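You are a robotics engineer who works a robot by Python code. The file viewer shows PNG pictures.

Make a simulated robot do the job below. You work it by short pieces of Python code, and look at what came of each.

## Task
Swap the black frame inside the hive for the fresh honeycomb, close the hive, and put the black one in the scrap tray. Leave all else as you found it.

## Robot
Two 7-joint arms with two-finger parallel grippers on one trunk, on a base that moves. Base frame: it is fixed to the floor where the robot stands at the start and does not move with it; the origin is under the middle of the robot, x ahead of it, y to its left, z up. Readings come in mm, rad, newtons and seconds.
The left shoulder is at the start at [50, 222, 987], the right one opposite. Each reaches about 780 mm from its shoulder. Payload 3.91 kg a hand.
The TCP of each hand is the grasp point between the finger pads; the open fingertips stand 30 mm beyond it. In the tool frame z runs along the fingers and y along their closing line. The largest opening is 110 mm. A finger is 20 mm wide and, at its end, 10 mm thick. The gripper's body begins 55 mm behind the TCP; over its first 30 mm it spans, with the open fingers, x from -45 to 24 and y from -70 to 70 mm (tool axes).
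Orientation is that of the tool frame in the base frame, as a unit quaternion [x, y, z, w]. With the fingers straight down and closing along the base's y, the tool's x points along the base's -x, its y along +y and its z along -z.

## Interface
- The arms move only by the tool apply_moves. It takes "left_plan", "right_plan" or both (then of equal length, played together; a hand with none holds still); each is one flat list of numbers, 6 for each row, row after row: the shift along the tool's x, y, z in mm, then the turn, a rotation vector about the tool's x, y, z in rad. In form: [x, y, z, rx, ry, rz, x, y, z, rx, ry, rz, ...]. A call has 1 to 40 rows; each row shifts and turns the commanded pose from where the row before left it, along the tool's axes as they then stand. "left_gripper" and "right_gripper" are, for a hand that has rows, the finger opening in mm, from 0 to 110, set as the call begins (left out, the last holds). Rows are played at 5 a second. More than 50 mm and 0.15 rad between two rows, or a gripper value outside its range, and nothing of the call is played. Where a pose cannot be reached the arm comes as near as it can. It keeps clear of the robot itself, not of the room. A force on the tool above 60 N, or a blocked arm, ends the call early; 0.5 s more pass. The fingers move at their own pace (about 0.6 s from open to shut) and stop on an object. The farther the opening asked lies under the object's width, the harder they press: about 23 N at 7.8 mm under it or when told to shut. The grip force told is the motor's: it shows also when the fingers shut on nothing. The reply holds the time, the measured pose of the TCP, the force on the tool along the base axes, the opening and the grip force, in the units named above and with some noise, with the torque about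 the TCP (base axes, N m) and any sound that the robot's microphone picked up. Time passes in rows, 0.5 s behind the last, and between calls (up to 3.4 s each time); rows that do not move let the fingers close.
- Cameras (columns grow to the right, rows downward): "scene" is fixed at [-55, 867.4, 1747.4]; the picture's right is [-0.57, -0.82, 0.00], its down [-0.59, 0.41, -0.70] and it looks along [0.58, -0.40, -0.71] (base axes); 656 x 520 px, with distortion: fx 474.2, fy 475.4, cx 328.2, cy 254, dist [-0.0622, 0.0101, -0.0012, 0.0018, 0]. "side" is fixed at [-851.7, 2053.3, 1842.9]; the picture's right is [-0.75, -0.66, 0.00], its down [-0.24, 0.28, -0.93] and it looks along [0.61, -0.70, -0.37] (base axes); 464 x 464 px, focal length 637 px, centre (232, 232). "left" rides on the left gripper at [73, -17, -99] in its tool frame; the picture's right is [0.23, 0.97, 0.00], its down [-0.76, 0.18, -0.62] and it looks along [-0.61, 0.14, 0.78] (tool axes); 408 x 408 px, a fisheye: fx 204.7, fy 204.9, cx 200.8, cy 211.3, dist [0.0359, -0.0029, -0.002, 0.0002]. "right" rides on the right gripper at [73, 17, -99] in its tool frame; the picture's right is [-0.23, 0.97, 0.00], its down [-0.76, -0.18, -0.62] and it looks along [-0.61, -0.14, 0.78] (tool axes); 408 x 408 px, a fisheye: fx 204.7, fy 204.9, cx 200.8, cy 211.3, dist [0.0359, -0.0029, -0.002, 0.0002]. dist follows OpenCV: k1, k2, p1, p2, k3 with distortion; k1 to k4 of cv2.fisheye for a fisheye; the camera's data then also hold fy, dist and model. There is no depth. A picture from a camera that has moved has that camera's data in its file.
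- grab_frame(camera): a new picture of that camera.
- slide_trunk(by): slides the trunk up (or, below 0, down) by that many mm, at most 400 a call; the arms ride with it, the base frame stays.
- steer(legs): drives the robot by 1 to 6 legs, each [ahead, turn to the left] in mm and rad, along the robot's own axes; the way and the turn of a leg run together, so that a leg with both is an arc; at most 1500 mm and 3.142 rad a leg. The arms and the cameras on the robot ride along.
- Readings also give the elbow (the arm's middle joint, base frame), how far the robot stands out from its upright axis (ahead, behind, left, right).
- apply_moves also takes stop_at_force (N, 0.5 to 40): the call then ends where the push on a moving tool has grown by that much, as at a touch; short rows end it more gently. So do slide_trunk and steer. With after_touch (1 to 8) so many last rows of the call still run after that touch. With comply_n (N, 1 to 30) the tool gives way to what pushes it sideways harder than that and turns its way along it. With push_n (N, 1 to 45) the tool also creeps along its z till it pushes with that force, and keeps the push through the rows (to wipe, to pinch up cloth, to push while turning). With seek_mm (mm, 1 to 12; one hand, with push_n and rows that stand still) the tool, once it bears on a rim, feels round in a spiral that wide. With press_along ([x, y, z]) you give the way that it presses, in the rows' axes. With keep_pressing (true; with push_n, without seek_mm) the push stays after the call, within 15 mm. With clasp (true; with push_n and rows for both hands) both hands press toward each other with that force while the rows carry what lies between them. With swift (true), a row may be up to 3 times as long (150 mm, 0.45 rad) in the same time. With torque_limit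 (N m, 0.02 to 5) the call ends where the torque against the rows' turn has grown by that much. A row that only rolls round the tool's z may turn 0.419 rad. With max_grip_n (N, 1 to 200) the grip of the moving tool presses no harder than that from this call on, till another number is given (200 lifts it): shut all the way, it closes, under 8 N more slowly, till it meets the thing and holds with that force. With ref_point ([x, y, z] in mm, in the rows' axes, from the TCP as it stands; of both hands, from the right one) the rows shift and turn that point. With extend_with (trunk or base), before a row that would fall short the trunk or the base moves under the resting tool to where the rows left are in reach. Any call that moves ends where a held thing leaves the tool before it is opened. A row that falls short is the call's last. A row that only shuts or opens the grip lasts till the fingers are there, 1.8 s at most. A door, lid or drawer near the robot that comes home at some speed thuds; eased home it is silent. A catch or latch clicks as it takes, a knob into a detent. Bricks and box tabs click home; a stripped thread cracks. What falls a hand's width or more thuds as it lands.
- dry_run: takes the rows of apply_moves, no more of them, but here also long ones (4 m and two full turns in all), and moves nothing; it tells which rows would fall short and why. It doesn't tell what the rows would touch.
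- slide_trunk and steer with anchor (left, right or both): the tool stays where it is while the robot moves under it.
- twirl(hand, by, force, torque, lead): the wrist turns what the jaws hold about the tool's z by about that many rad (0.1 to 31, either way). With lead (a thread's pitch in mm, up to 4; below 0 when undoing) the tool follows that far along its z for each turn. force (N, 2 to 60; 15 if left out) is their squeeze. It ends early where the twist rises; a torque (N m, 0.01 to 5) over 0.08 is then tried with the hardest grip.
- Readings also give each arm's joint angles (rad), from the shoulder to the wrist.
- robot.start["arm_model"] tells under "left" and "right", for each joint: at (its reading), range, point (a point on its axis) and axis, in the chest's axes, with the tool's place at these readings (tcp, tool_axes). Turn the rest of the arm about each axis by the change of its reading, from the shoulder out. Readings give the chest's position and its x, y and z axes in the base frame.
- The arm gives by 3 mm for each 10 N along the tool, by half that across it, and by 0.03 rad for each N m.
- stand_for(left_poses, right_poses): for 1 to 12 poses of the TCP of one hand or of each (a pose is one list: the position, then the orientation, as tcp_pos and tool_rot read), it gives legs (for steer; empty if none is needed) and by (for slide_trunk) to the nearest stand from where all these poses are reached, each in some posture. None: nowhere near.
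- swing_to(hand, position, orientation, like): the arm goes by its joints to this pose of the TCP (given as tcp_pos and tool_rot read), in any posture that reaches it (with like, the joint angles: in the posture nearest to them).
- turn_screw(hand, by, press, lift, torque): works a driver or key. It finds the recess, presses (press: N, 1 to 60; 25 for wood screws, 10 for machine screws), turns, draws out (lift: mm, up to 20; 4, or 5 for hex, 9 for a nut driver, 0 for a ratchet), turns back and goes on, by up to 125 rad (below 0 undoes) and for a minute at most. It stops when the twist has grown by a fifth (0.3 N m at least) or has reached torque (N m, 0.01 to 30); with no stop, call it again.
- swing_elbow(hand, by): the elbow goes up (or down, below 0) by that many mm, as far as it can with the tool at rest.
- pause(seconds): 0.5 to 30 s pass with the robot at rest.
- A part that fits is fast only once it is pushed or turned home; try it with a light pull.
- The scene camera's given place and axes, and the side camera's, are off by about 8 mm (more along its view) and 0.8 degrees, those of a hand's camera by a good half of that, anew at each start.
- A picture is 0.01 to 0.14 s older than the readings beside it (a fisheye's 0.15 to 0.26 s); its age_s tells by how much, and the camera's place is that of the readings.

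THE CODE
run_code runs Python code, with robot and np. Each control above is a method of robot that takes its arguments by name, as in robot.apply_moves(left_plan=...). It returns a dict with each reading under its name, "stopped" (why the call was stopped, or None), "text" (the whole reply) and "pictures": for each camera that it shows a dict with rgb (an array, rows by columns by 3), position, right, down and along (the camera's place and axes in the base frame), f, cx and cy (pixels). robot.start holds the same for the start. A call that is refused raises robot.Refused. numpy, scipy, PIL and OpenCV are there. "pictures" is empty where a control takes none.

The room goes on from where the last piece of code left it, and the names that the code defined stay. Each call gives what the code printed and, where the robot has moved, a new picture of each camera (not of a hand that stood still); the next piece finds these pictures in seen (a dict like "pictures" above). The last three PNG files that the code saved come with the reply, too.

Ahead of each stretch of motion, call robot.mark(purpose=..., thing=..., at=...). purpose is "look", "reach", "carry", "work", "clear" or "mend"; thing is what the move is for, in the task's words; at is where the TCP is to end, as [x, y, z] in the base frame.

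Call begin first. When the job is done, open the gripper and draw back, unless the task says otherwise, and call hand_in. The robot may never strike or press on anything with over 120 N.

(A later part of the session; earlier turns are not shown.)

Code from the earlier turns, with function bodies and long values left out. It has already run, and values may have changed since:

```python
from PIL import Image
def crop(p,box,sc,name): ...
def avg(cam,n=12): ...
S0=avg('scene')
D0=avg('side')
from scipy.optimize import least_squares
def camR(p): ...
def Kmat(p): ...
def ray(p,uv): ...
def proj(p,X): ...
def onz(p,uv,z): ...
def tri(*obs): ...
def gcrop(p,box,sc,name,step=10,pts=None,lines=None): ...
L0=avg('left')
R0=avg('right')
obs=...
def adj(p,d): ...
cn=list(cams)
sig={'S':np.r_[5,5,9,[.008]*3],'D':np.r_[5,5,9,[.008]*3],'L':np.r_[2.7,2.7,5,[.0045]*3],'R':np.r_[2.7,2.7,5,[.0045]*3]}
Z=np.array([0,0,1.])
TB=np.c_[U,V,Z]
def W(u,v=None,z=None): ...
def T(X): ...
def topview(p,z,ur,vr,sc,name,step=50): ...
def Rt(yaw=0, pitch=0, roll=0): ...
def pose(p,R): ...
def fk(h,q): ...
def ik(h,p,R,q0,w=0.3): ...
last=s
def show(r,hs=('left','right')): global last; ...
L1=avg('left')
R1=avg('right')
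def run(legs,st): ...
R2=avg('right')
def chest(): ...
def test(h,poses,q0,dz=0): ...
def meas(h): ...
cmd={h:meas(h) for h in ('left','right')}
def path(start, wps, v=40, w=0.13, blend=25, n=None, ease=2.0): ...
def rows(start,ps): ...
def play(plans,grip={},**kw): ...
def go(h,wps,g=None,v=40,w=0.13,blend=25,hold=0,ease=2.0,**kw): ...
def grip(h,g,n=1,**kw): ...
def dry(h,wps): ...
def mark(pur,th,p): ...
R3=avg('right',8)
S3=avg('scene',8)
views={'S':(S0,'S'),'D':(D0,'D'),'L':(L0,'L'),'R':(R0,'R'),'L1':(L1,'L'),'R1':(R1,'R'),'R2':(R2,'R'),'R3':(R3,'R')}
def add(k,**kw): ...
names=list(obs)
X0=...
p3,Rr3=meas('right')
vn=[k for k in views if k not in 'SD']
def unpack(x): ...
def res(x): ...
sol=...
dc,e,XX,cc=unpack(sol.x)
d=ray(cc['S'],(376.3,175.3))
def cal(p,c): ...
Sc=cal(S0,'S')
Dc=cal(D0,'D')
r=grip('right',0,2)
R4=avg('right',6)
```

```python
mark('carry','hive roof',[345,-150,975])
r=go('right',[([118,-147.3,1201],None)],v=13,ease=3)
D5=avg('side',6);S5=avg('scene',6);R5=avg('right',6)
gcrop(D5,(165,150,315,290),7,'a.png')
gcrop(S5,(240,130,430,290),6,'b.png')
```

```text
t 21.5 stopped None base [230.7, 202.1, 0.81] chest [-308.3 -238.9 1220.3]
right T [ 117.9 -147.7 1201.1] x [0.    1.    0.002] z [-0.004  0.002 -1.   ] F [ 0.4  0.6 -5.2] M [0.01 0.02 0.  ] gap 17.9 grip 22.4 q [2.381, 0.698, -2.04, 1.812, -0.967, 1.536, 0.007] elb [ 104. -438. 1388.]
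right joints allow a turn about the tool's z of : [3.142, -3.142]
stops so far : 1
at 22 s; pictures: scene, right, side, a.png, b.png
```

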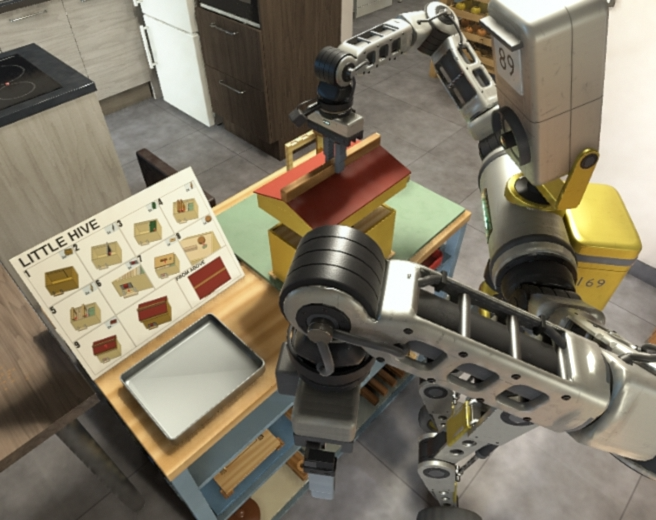

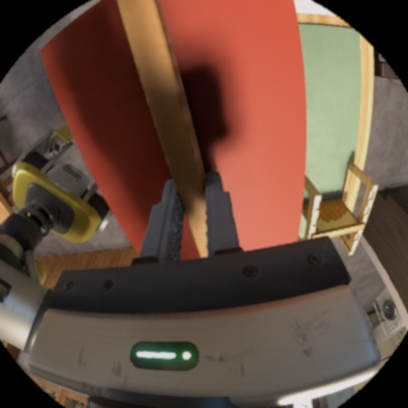

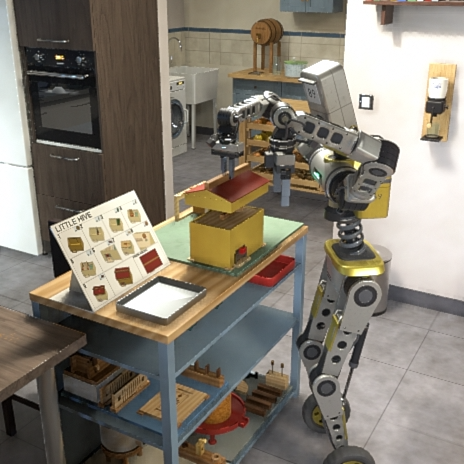

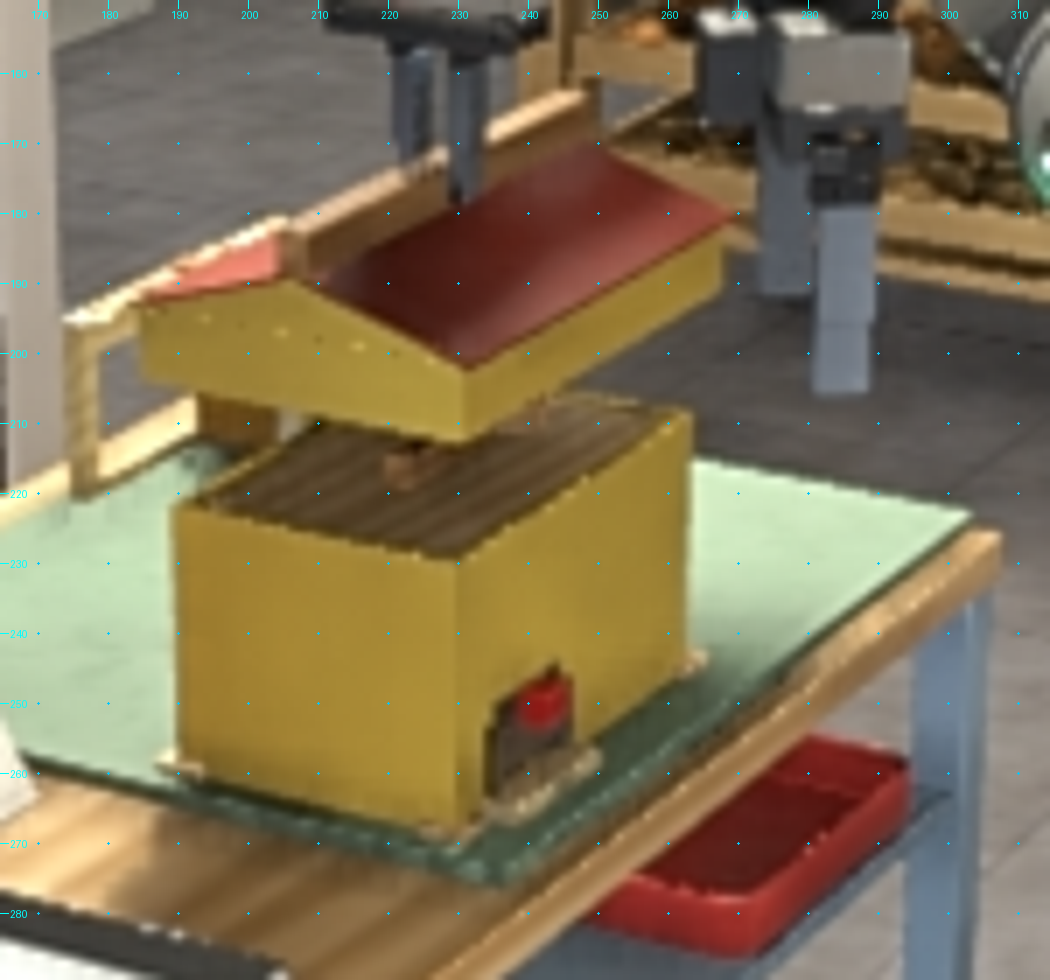

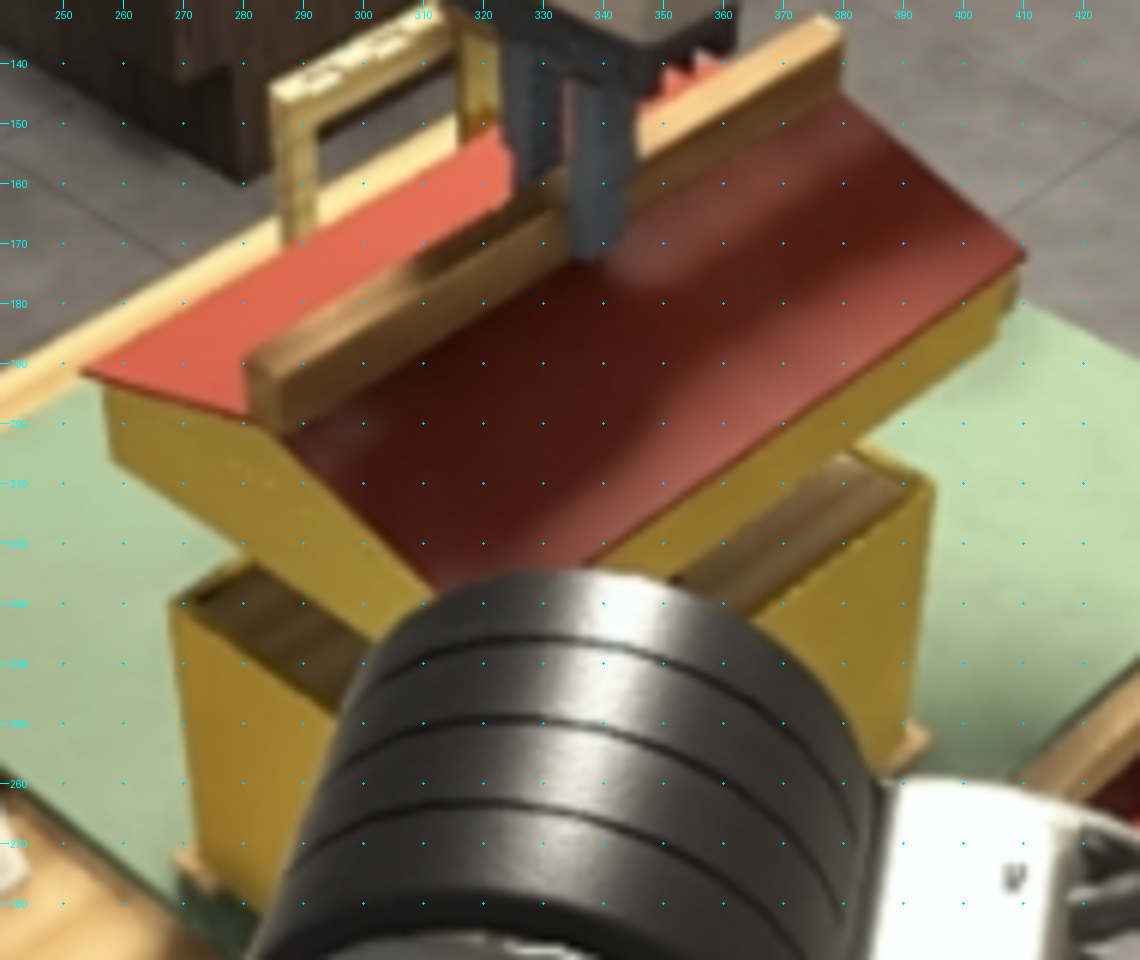

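```python
mark('carry','hive roof',[350,-148,976])
r=go('right',[([350,-148,1190],None),([350,-148,990],None)],v=32,blend=70,ease=3)
if not r['stopped']:
    r=go('right',[([350,-148,966],None)],v=3,ease=0.5,stop_at_force=3.5)
R6=avg('right',4)
```

```text
t 25.9 stopped None base [230.7, 202.1, 0.81] chest [-308.  -238.8 1221.7]
right T [ 350.2 -147.7  988.5] x [0.    1.    0.002] z [-0.004  0.002 -1.   ] F [-0.3 -0.4 -5.8] M [-0.01  0.02  0.01] gap 17.9 grip 22.9 q [1.719, 0.529, -2.136, 0.869, -1.14, 1.295, -0.707] elb [ 153. -348. 1252.]
right joints allow a turn about the tool's z of : [3.665, -2.269]
stops so far : 1
t 27.5 stopped stopped in row 6 (right hand): the force on the tool changed by as much as was asked; the commanded pose now lies on the row's line, as far along as the tool got base [230.7, 202.1, 0.81] chest [-308.1 -238.9 1221.6]
right T [ 350. -147.  981.] x [0.    1.    0.003] z [-0.003  0.003 -1.   ] F [-0.4  0.2 -4.8] M [ 0.01 -0.06  0.05] gap 17.9 grip 22.5 q [1.702, 0.525, -2.133, 0.86, -1.143, 1.281, -0.71] elb [ 153. -345. 1244.]
right joints allow a turn about the tool's z of : [3.665, -2.269]
stops so far : 1
stopped in row 6 (right hand) : the force on the tool changed by as much as was asked; the commanded pose now lies on the row's line, as far along as the tool got
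at 28 s; pictures: scene, right, side
```

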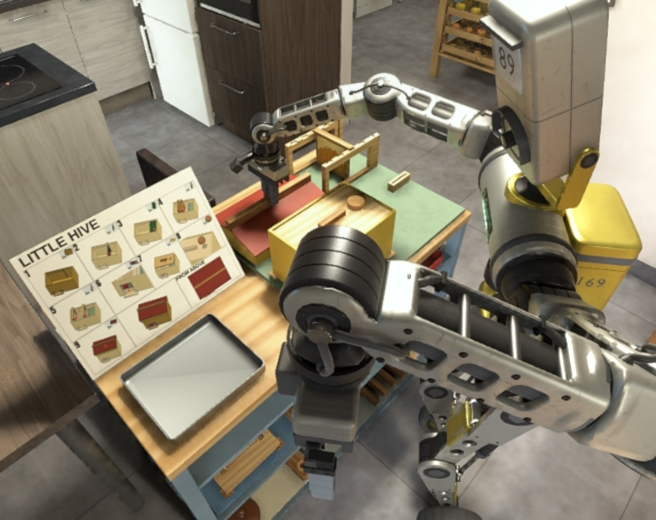

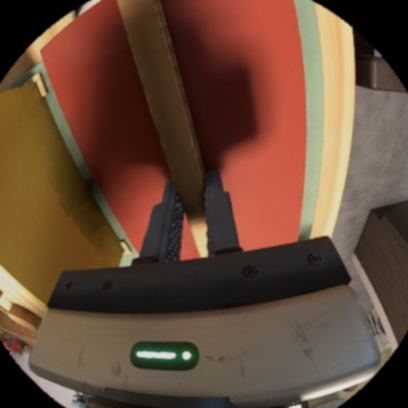

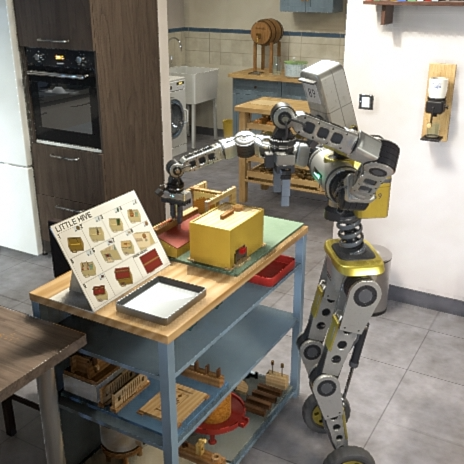

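```python
r=go('right',[([350,-147,979],None)],v=3,ease=0.01,hold=2)
S6=avg('scene',8);D6=avg('side',8)
gcrop(D6,(165,180,285,280),9,'a.png')
gcrop(S6,(255,170,405,270),8,'b.png')
```

```text
t 28.2 stopped None base [230.7, 202.1, 0.81] chest [-308.3 -238.7 1221.7]
right T [ 349.2 -147.9  981.9] x [0.    1.    0.003] z [ 0.     0.003 -1.   ] F [ 0.6  0.6 -0.9] M [ 0.01 -0.06 -0.02] gap 17.9 grip 23.1 q [1.702, 0.527, -2.133, 0.867, -1.147, 1.278, -0.707] elb [ 157. -349. 1245.]
left_mean force : [0.11, 0.62, -0.53]
right_mean force : [0.27, 0.71, -0.84]
right joints allow a turn about the tool's z of : [3.665, -2.269]
stops so far : 1
at 28 s; pictures: scene, side, a.png, b.png
```

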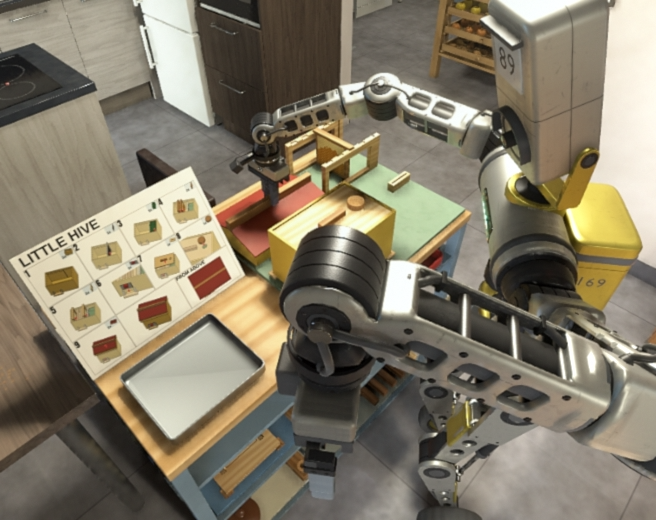

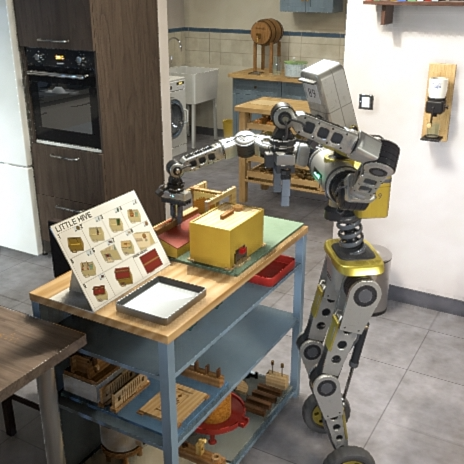

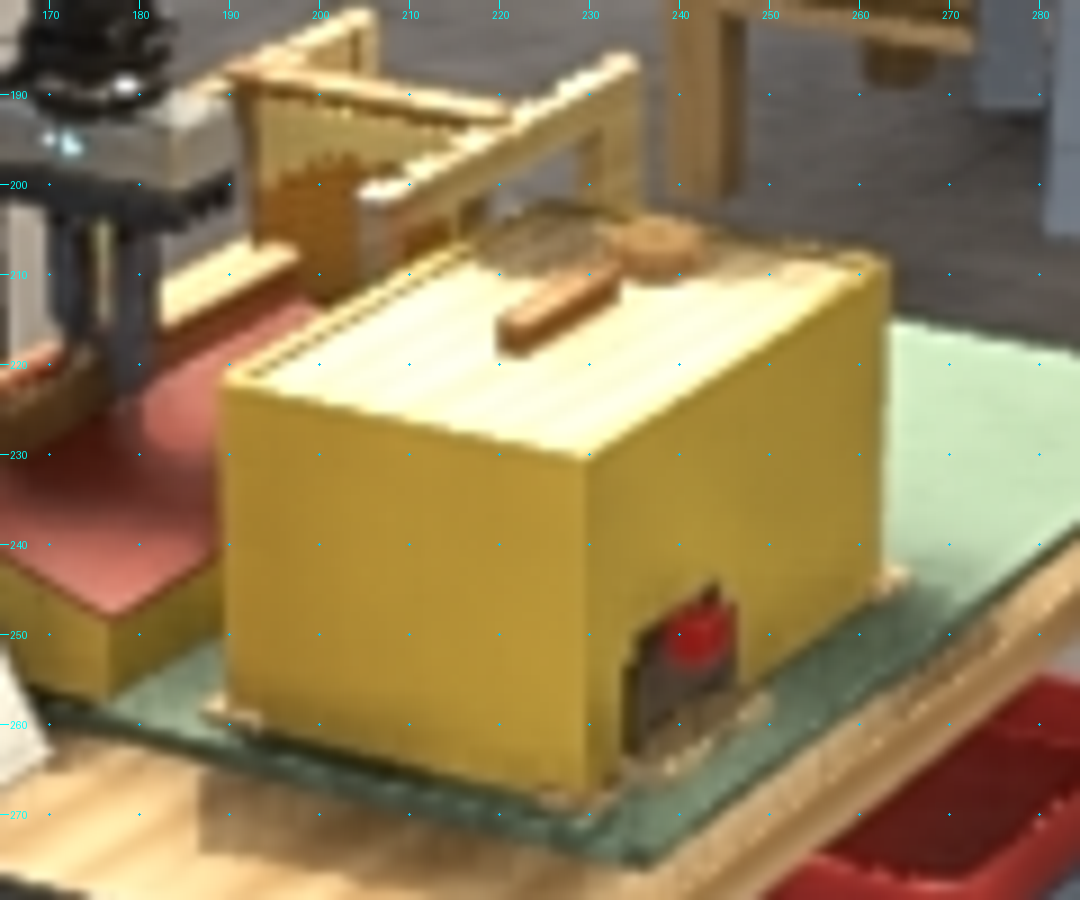

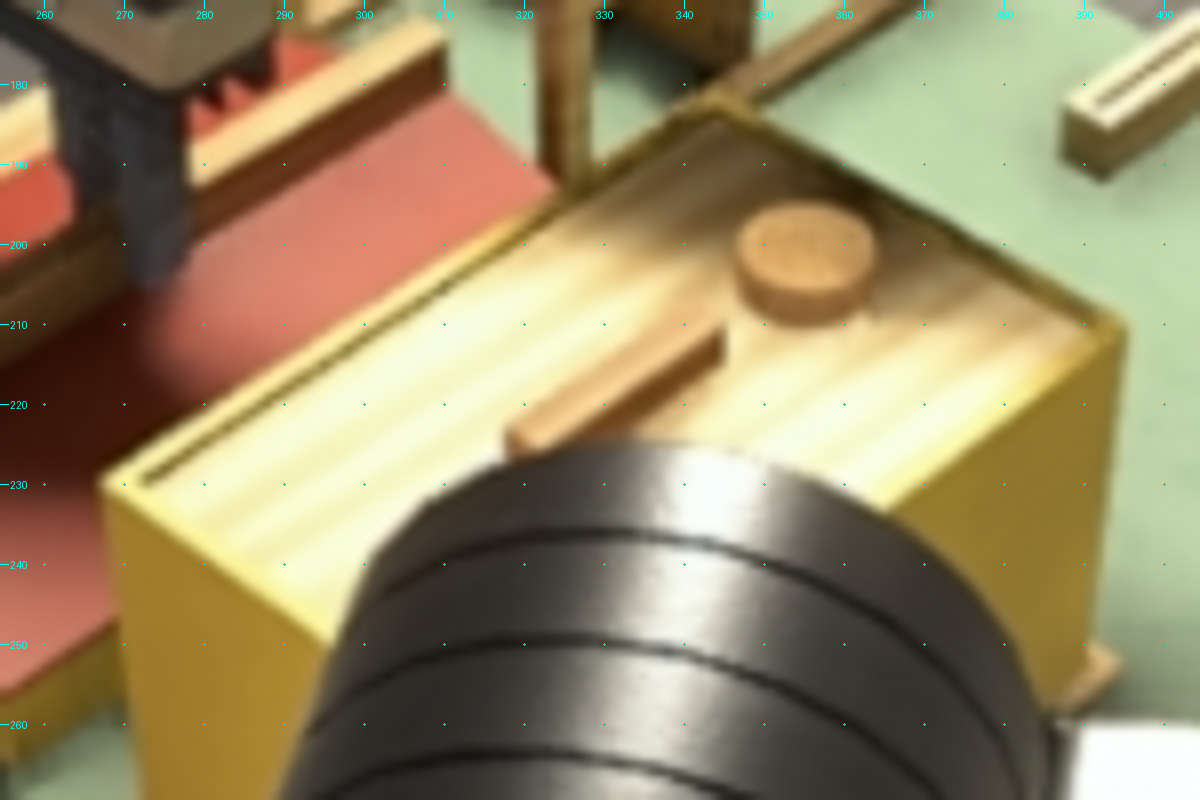

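```python
r_roofB=last;cmd_roofB=cmd['right']
def tt(*o):
    X,e=tri(*o);return T(X).round(1),e
for nm,a,b in [('hLF',(320.5,225.5),(222.3,215.7)),('hRF',(345,210),(233.3,209.5)),('plug',(355.3,200.5),(237.5,205.5)),('BL',(267,229.7),(188.7,222)),('FR',(395.5,210.7),(263.5,209)),('BR',(344,180.5),(226,202))]:
    print(nm,*tt((Sc,a),(Dc,b)))
def onu(p,uv,u):
    d=ray(p,uv)@TB;o=T(p['position']);return (o+d*(u-o[0])/d[0]).round(1)
def onv(p,uv,v):
    d=ray(p,uv)@TB;o=T(p['position']);return (o+d*(v-o[1])/d[1]).round(1)
def onZ(p,uv,z): return T(onz(p,uv,z)).round(1)
print(onu(Sc,(319,224),118),onu(Sc,(343,208.5),118),onu(Sc,(345,210),111),onu(Sc,(345,214.7),111),onu(Dc,(222.3,215.7),111),onu(Dc,(222.3,219.2),111),onu(Sc,(355.3,200.5),118))
print(onu(Dc,(176.5,257.5),256),onu(Dc,(177,248),249))
```

```text
hLF [ 114.5 -102.4 1034.8] [[0.5, 0.3], [-0.3, -0.1]]
hRF [ 112.7 -182.  1033.9] [[0.1, 0.1], [-0.1, -0.0]]
plug [ 117.2 -223.2 1036.2] [[-0.0, -0.0], [0.0, 0.0]]
BL [ 205.5  -18.7 1020.7] [[0.2, 0.2], [-0.2, -0.1]]
FR [  33.5 -275.2 1020.9] [[0.2, 0.1], [-0.1, -0.0]]
BR [ 203.5 -280.9 1019.1] [[0.6, 0.4], [-0.4, -0.2]]
[ 118.   -99.7 1039.9] [ 118.  -180.3 1036.7] [ 111.  -179.6 1036.6] [ 111.  -180.1 1021.9] [ 111.   -98.5 1036.2] [ 111.   -98.4 1022.6] [ 118.  -224.2 1035.1]
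[256.   -7.6 873.3] [249.   -2.9 914.9]
at 28 s; pictures: none, as the robot has not moved
```

```python
mark('clear','hive roof',[350,-147,1020])
r=grip('right',40,1)
mark('reach','inner cover of the hive',[118,-147,1056])
r=go('right',[([350,-147,1030],None),([280,-147,1105],None),([118,-147,1100],None)],v=30,blend=50,ease=2.5)
R7=avg('right',8)
gcrop(cal(R7,'R'),(20,0,400,290),3.3,'a.png',step=10)
topview(cal(R7,'R'),1036,(0,240),(-310,20),4,'b.png',step=10)
```

```text
t 29.8 stopped None base [230.7, 202.1, 0.81] chest [-308.4 -238.9 1221.7]
right T [ 349.2 -148.   980.3] x [0.    1.    0.003] z [-0.003  0.003 -1.   ] F [ 0.9 -0.5 -0.1] M [-0.02  0.02  0.02] gap 39.9 grip 0.1 q [1.698, 0.525, -2.133, 0.86, -1.145, 1.279, -0.71] elb [ 155. -346. 1244.]
left_mean force : [0.0, -0.15, -0.07]
right_mean force : [-0.06, 0.04, -0.68]
right joints allow a turn about the tool's z of : [3.84, -2.269]
stops so far : 1
t 33.0 stopped None base [230.7, 202.1, 0.81] chest [-309.3 -238.8 1222.6]
right T [ 116.5 -147.4 1100.2] x [0.    1.    0.004] z [-0.001  0.004 -1.   ] F [-0.1 -0.3 -0.2] M [-0.02 -0.01  0.02] gap 39.9 grip 0.1 q [2.203, 0.728, -2.119, 1.958, -1.171, 1.321, 0.101] elb [ 130. -430. 1350.]
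right joints allow a turn about the tool's z of : [3.142, -3.142]
stops so far : 1
at 33 s; pictures: scene, right, side, a.png, b.png
```

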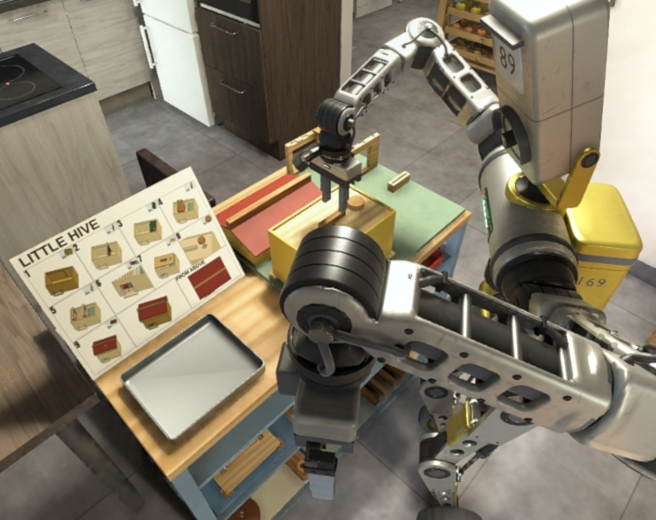

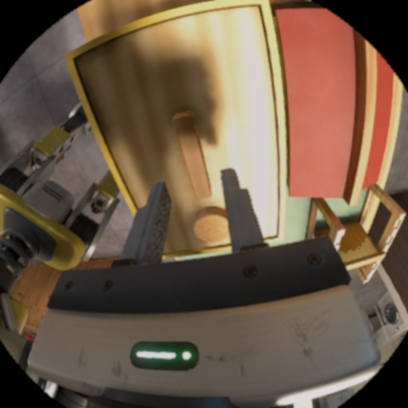

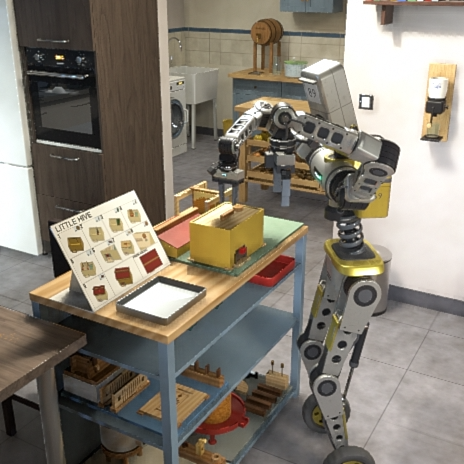

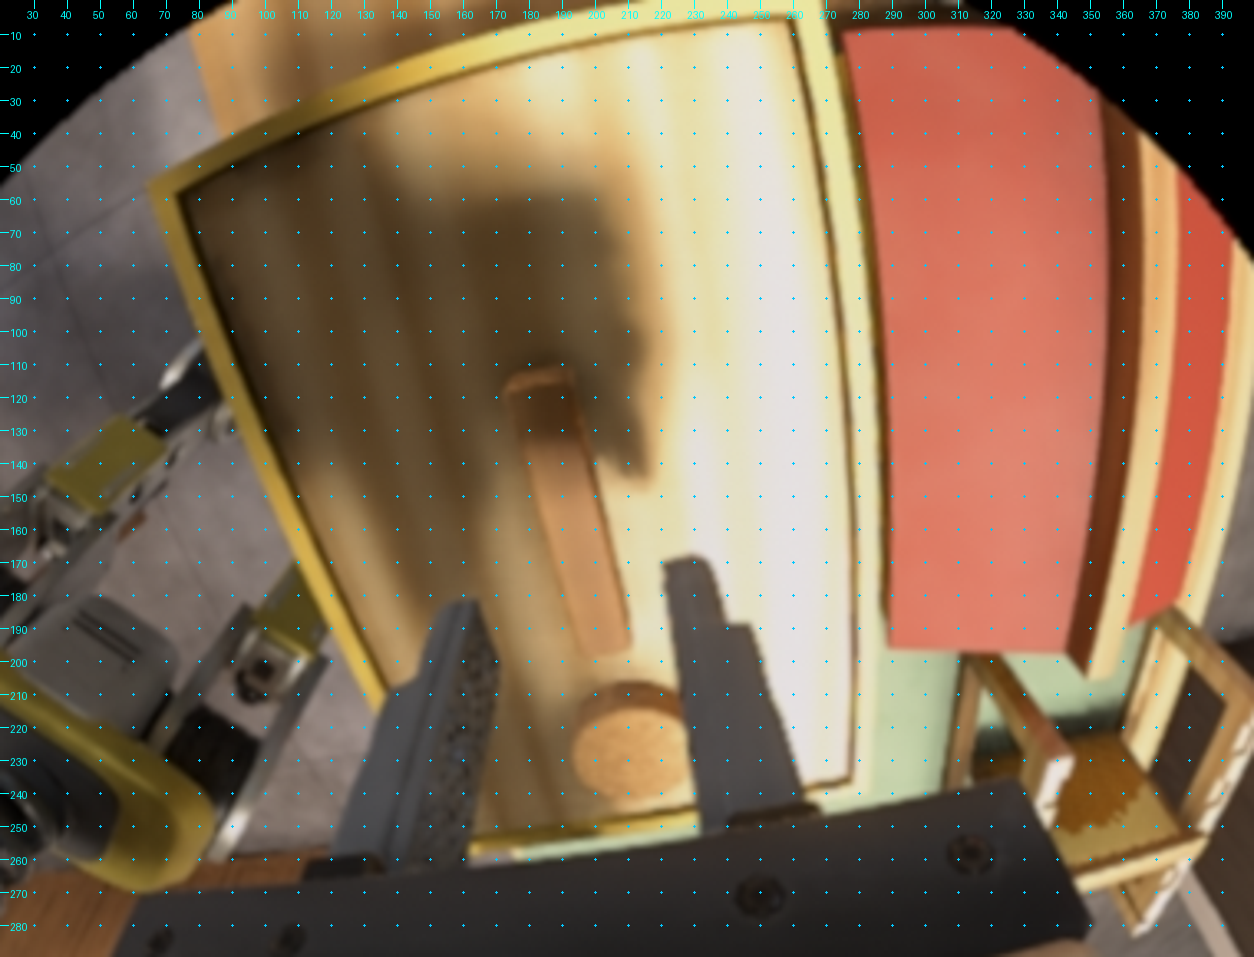

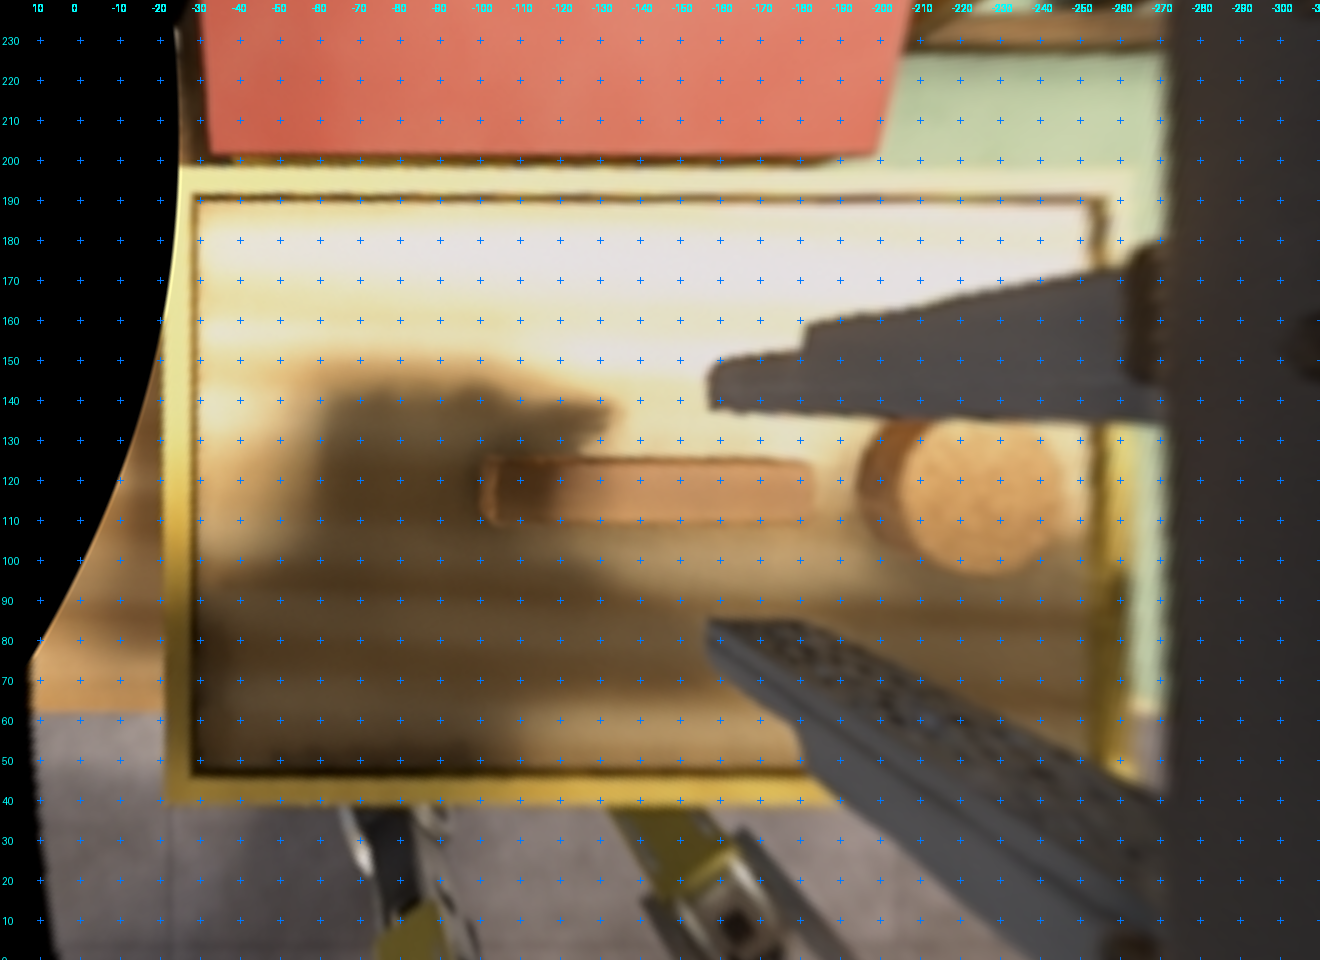

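```python
r=go('right',[([118.3,-147,1053],None)],v=14,ease=2.5)
if abs(r['right_wrist_force'][2])<3:
    r=grip('right',0,2)
r_crowngrip=r;cmd_crown=cmd['right']
R8=avg('right',8)
topview(cal(R8,'R'),1022,(0,240),(-310,20),4,'b.png',step=10)
```

```text
t 34.5 stopped None base [230.7, 202.1, 0.81] chest [-309.3 -238.8 1222.6]
right T [ 117.3 -146.2 1051.8] x [0.    1.    0.003] z [ 0.     0.003 -1.   ] F [-0.4  0.7  0.4] M [-0.02 -0.03  0.06] gap 39.8 grip 0.0 q [2.107, 0.721, -2.162, 1.979, -1.274, 1.227, 0.138] elb [ 135. -420. 1334.]
right joints allow a turn about the tool's z of : [2.967, -3.142]
stops so far : 1
t 35.3 stopped None base [230.7, 202.1, 0.81] chest [-309.2 -238.8 1222.6]
right T [ 117.5 -146.5 1051.9] x [0.    1.    0.003] z [ 0.     0.003 -1.   ] F [-0.  -0.7 -0.5] M [-0.03  0.02  0.01] gap 15.3 grip 22.9 q [2.108, 0.721, -2.162, 1.981, -1.274, 1.227, 0.138] elb [ 135. -420. 1334.]
left_mean force : [0.1, -0.02, 0.27]
right_mean force : [0.26, 0.23, 0.2]
right joints allow a turn about the tool's z of : [2.967, -3.142]
stops so far : 1
at 35 s; pictures: scene, right, side, b.png
```

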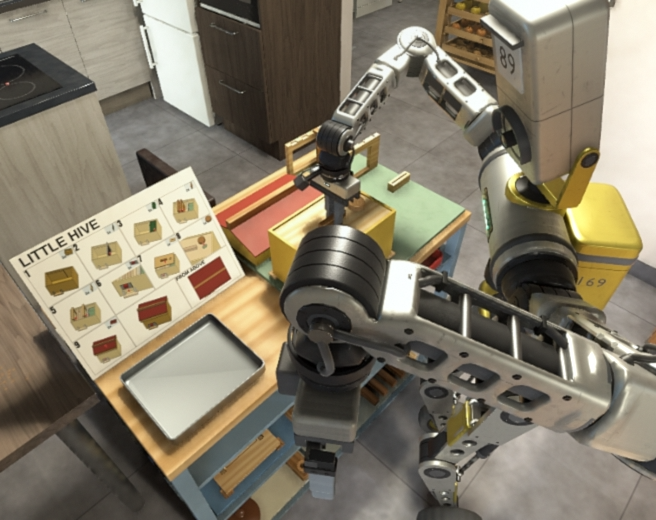

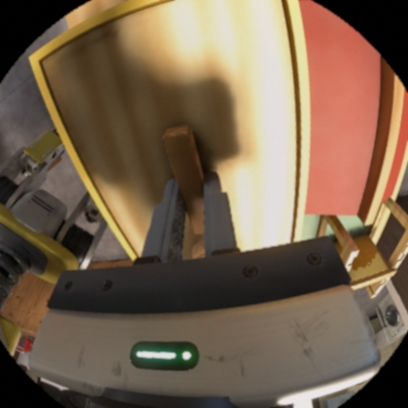

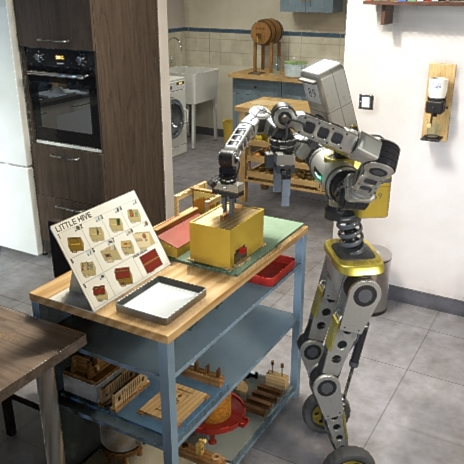

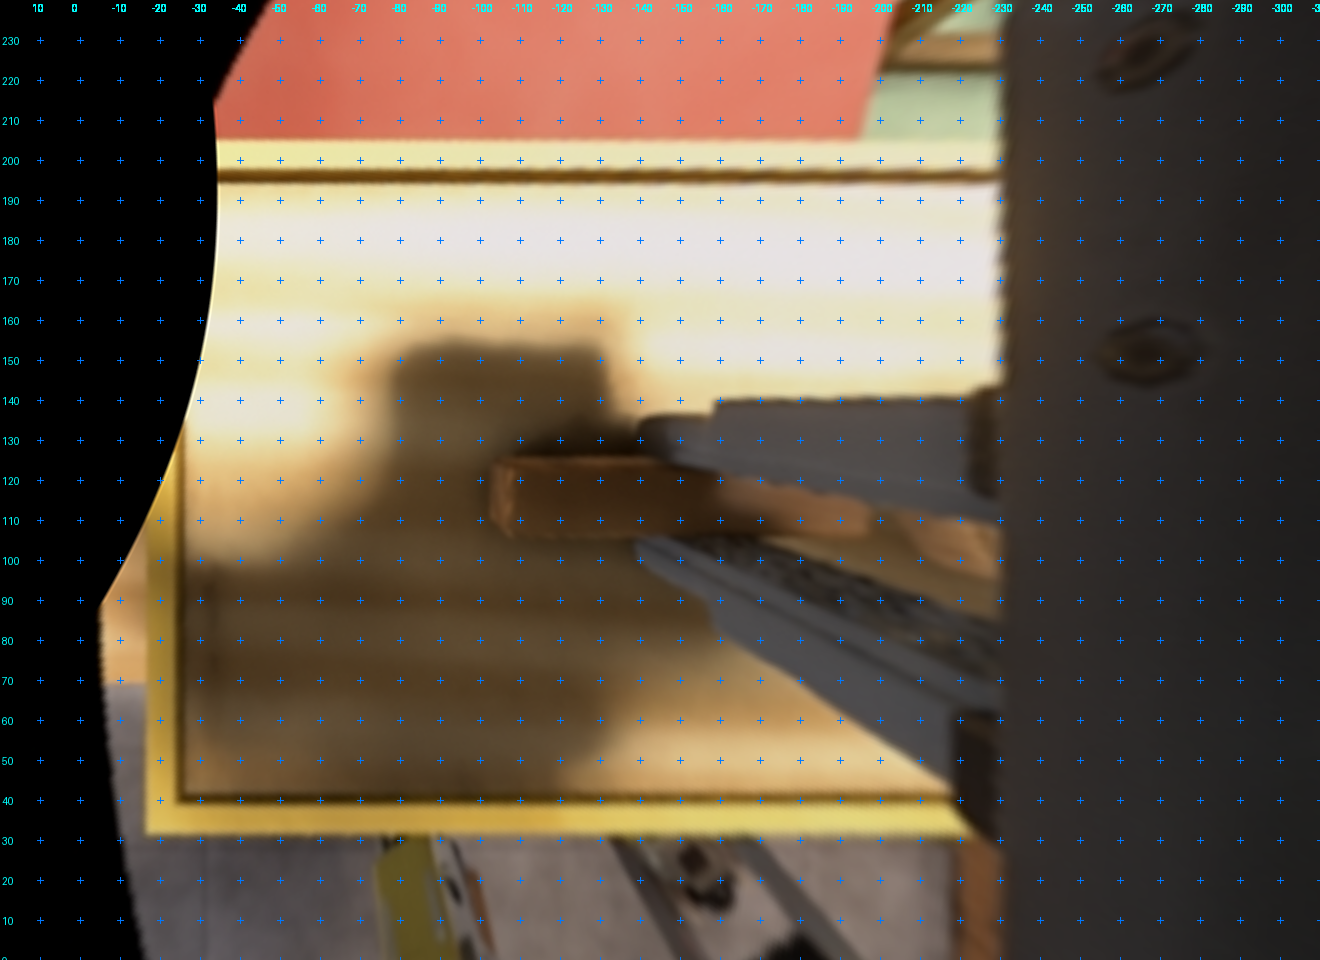

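```python
mark('carry','inner cover of the hive',[108,-438,912])
r=go('right',[([118.3,-147,1100],None)],v=11,ease=2.5)
D9=avg('side',6);S9=avg('scene',6);R9=avg('right',6)
gcrop(D9,(165,170,285,260),9,'a.png')
gcrop(S9,(255,150,405,270),7,'b.png')
dry('right',[([108,-438,1100],None),([108,-438,905],None)])
```

```text
t 37.2 stopped None base [230.7, 202.1, 0.81] chest [-308.1 -239.6 1221.9]
right T [ 117.6 -147.7 1099.1] x [0.    1.    0.003] z [ 0.     0.003 -1.   ] F [ 0.5  0.4 -0.8] M [-0.   -0.01 -0.01] gap 15.3 grip 23.0 q [2.208, 0.728, -2.121, 1.955, -1.166, 1.325, 0.096] elb [ 124. -427. 1353.]
right joints allow a turn about the tool's z of : [3.142, -3.142]
stops so far : 1
every row is in reach
at 37 s; pictures: scene, right, side, a.png, b.png
```

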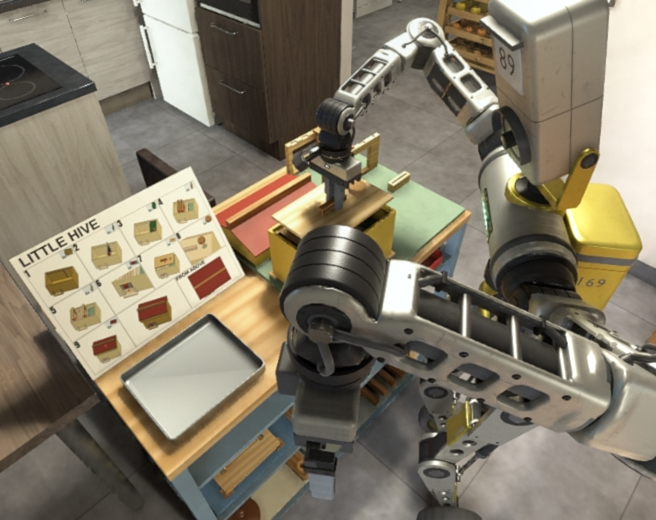

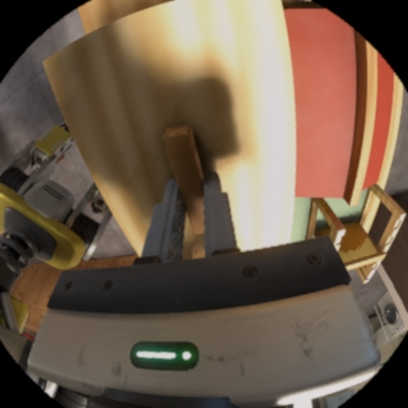

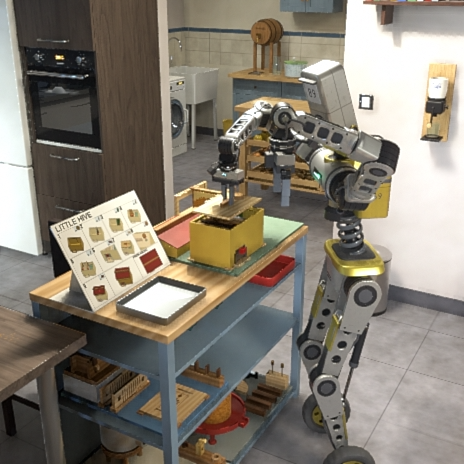

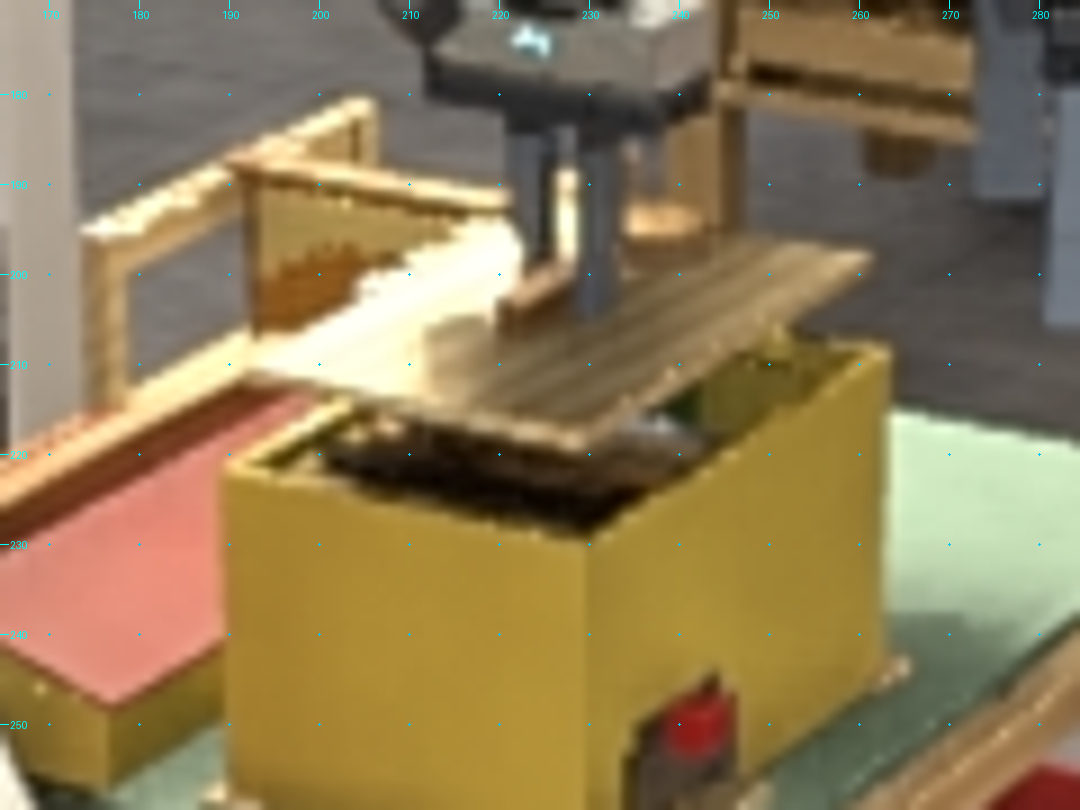

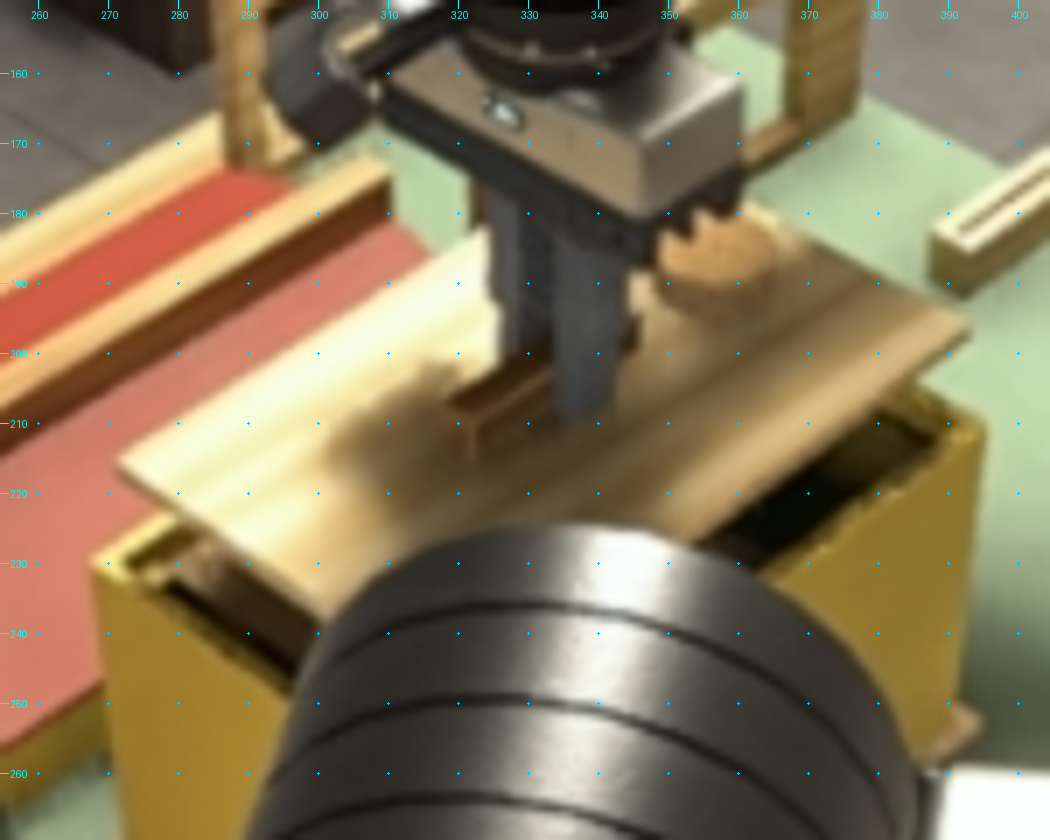

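```python
r=go('right',[([108,-436,1085],None),([108,-436,926],None)],v=30,blend=50,ease=3)
R10=avg('right',4);S10=avg('scene',4)
if not r['stopped']:
    r=go('right',[([108,-436,900],None)],v=2.5,ease=0.5,stop_at_force=2.5)
S11=avg('scene',6);R11=avg('right',6);D11=avg('side',6)
gcrop(S11,(255,150,475,290),6,'b.png')
```

```text
t 41.1 stopped None base [230.7, 202.1, 0.81] chest [-308.3 -239.7 1221.8]
right T [ 108.6 -439.   925.2] x [0.    1.    0.003] z [ 0.     0.003 -1.   ] F [-0.2  0.4 -1.8] M [-0.03 -0.01  0.  ] gap 15.3 grip 23.1 q [1.775, 1.927, -2.175, 2.307, -1.906, 1.319, -0.504] elb [ -43. -673. 1192.]
right joints allow a turn about the tool's z of : [3.84, -2.443]
stops so far : 1
t 43.0 stopped stopped in row 7 (right hand): the force on the tool changed by as much as was asked; the commanded pose now lies on the row's line, as far along as the tool got base [230.7, 202.1, 0.81] chest [-308.4 -239.6 1221.8]
right T [ 107.4 -436.5  913.9] x [0.    1.    0.003] z [ 0.     0.003 -1.   ] F [ 0.3 -0.5 -1.1] M [-0.08 -0.08 -0.03] gap 15.3 grip 23.6 q [1.677, 1.885, -2.145, 2.292, -1.918, 1.244, -0.475] elb [ -33. -669. 1204.]
right joints allow a turn about the tool's z of : [3.665, -2.443]
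stops so far : 1
stopped in row 7 (right hand) : the force on the tool changed by as much as was asked; the commanded pose now lies on the row's line, as far along as the tool got
at 43 s; pictures: scene, right, side, b.png
```

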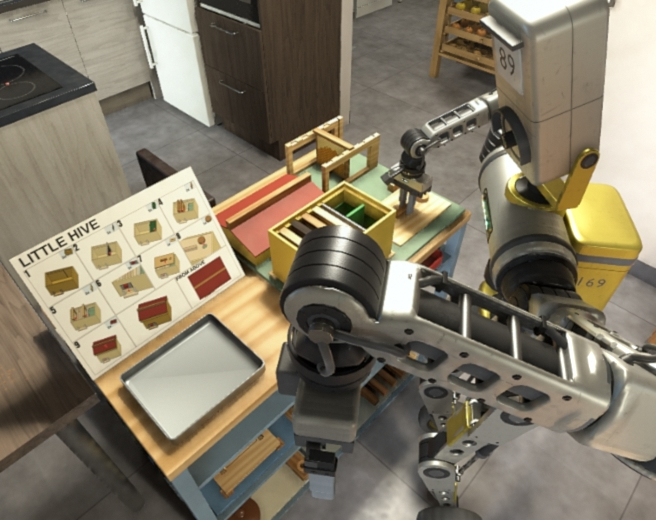

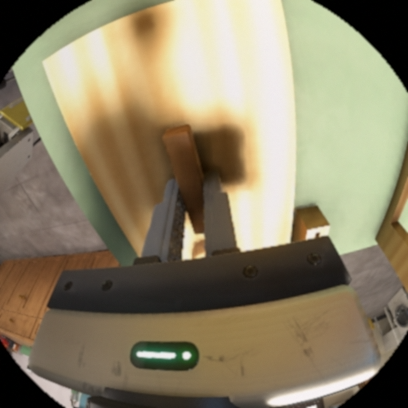

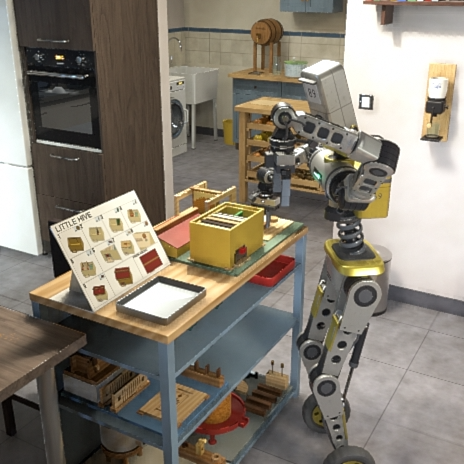

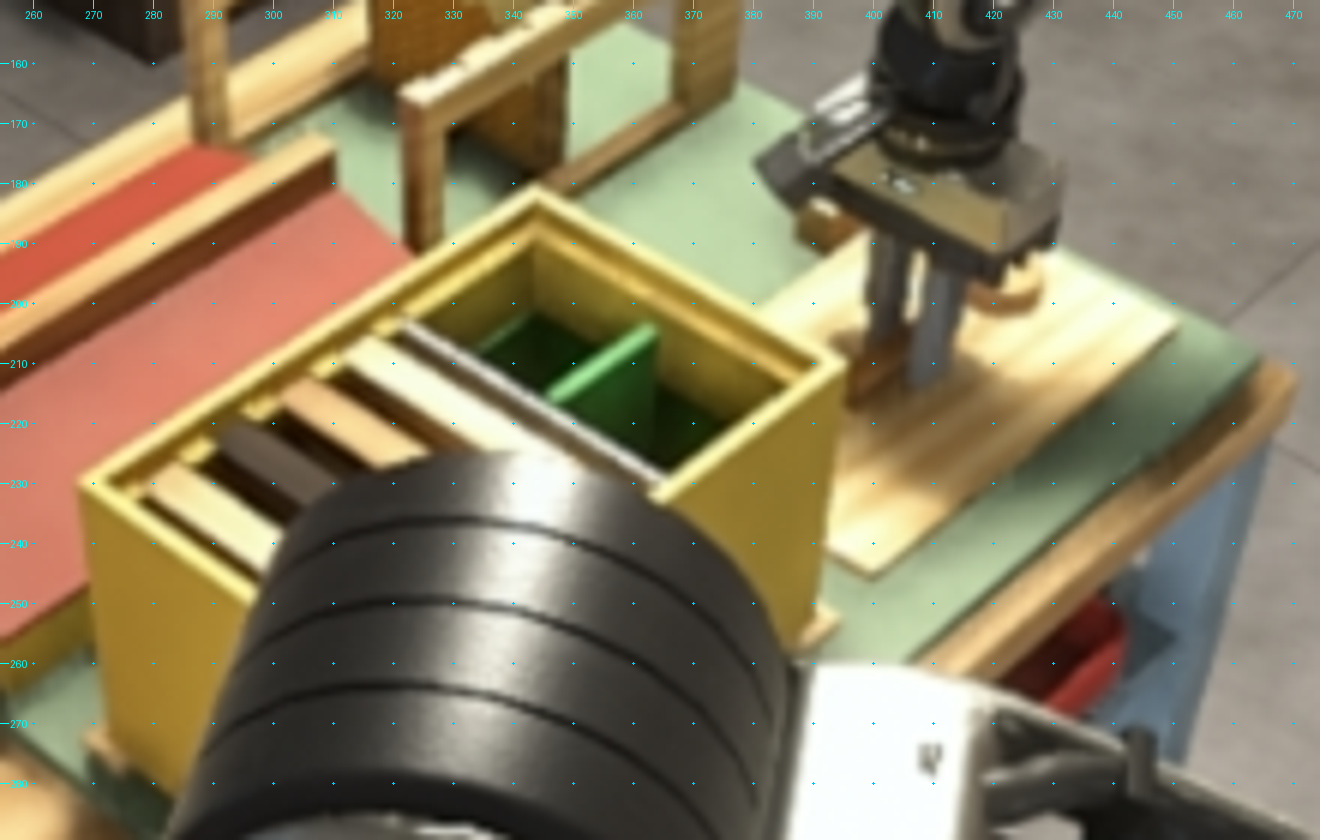

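```python
def side_by(ps,box,sc,name):
    ims=[Image.fromarray(p['rgb']).crop(box) for p in ps];w,h=int(ims[0].width*sc),int(ims[0].height*sc)
    o=Image.new('RGB',(w*len(ims),h))
    for i,im in enumerate(ims): o.paste(im.resize((w,h),Image.BICUBIC),(i*w,0))
    o.save(name)
side_by([R8,R10,R11],(150,110,230,270),5.5,'a.png')
side_by([S10,S11],(375,160,470,255),7,'b.png')
gcrop(D11,(235,175,315,255),11,'c.png')
```

```text
at 43 s; pictures: a.png, b.png, c.png
```

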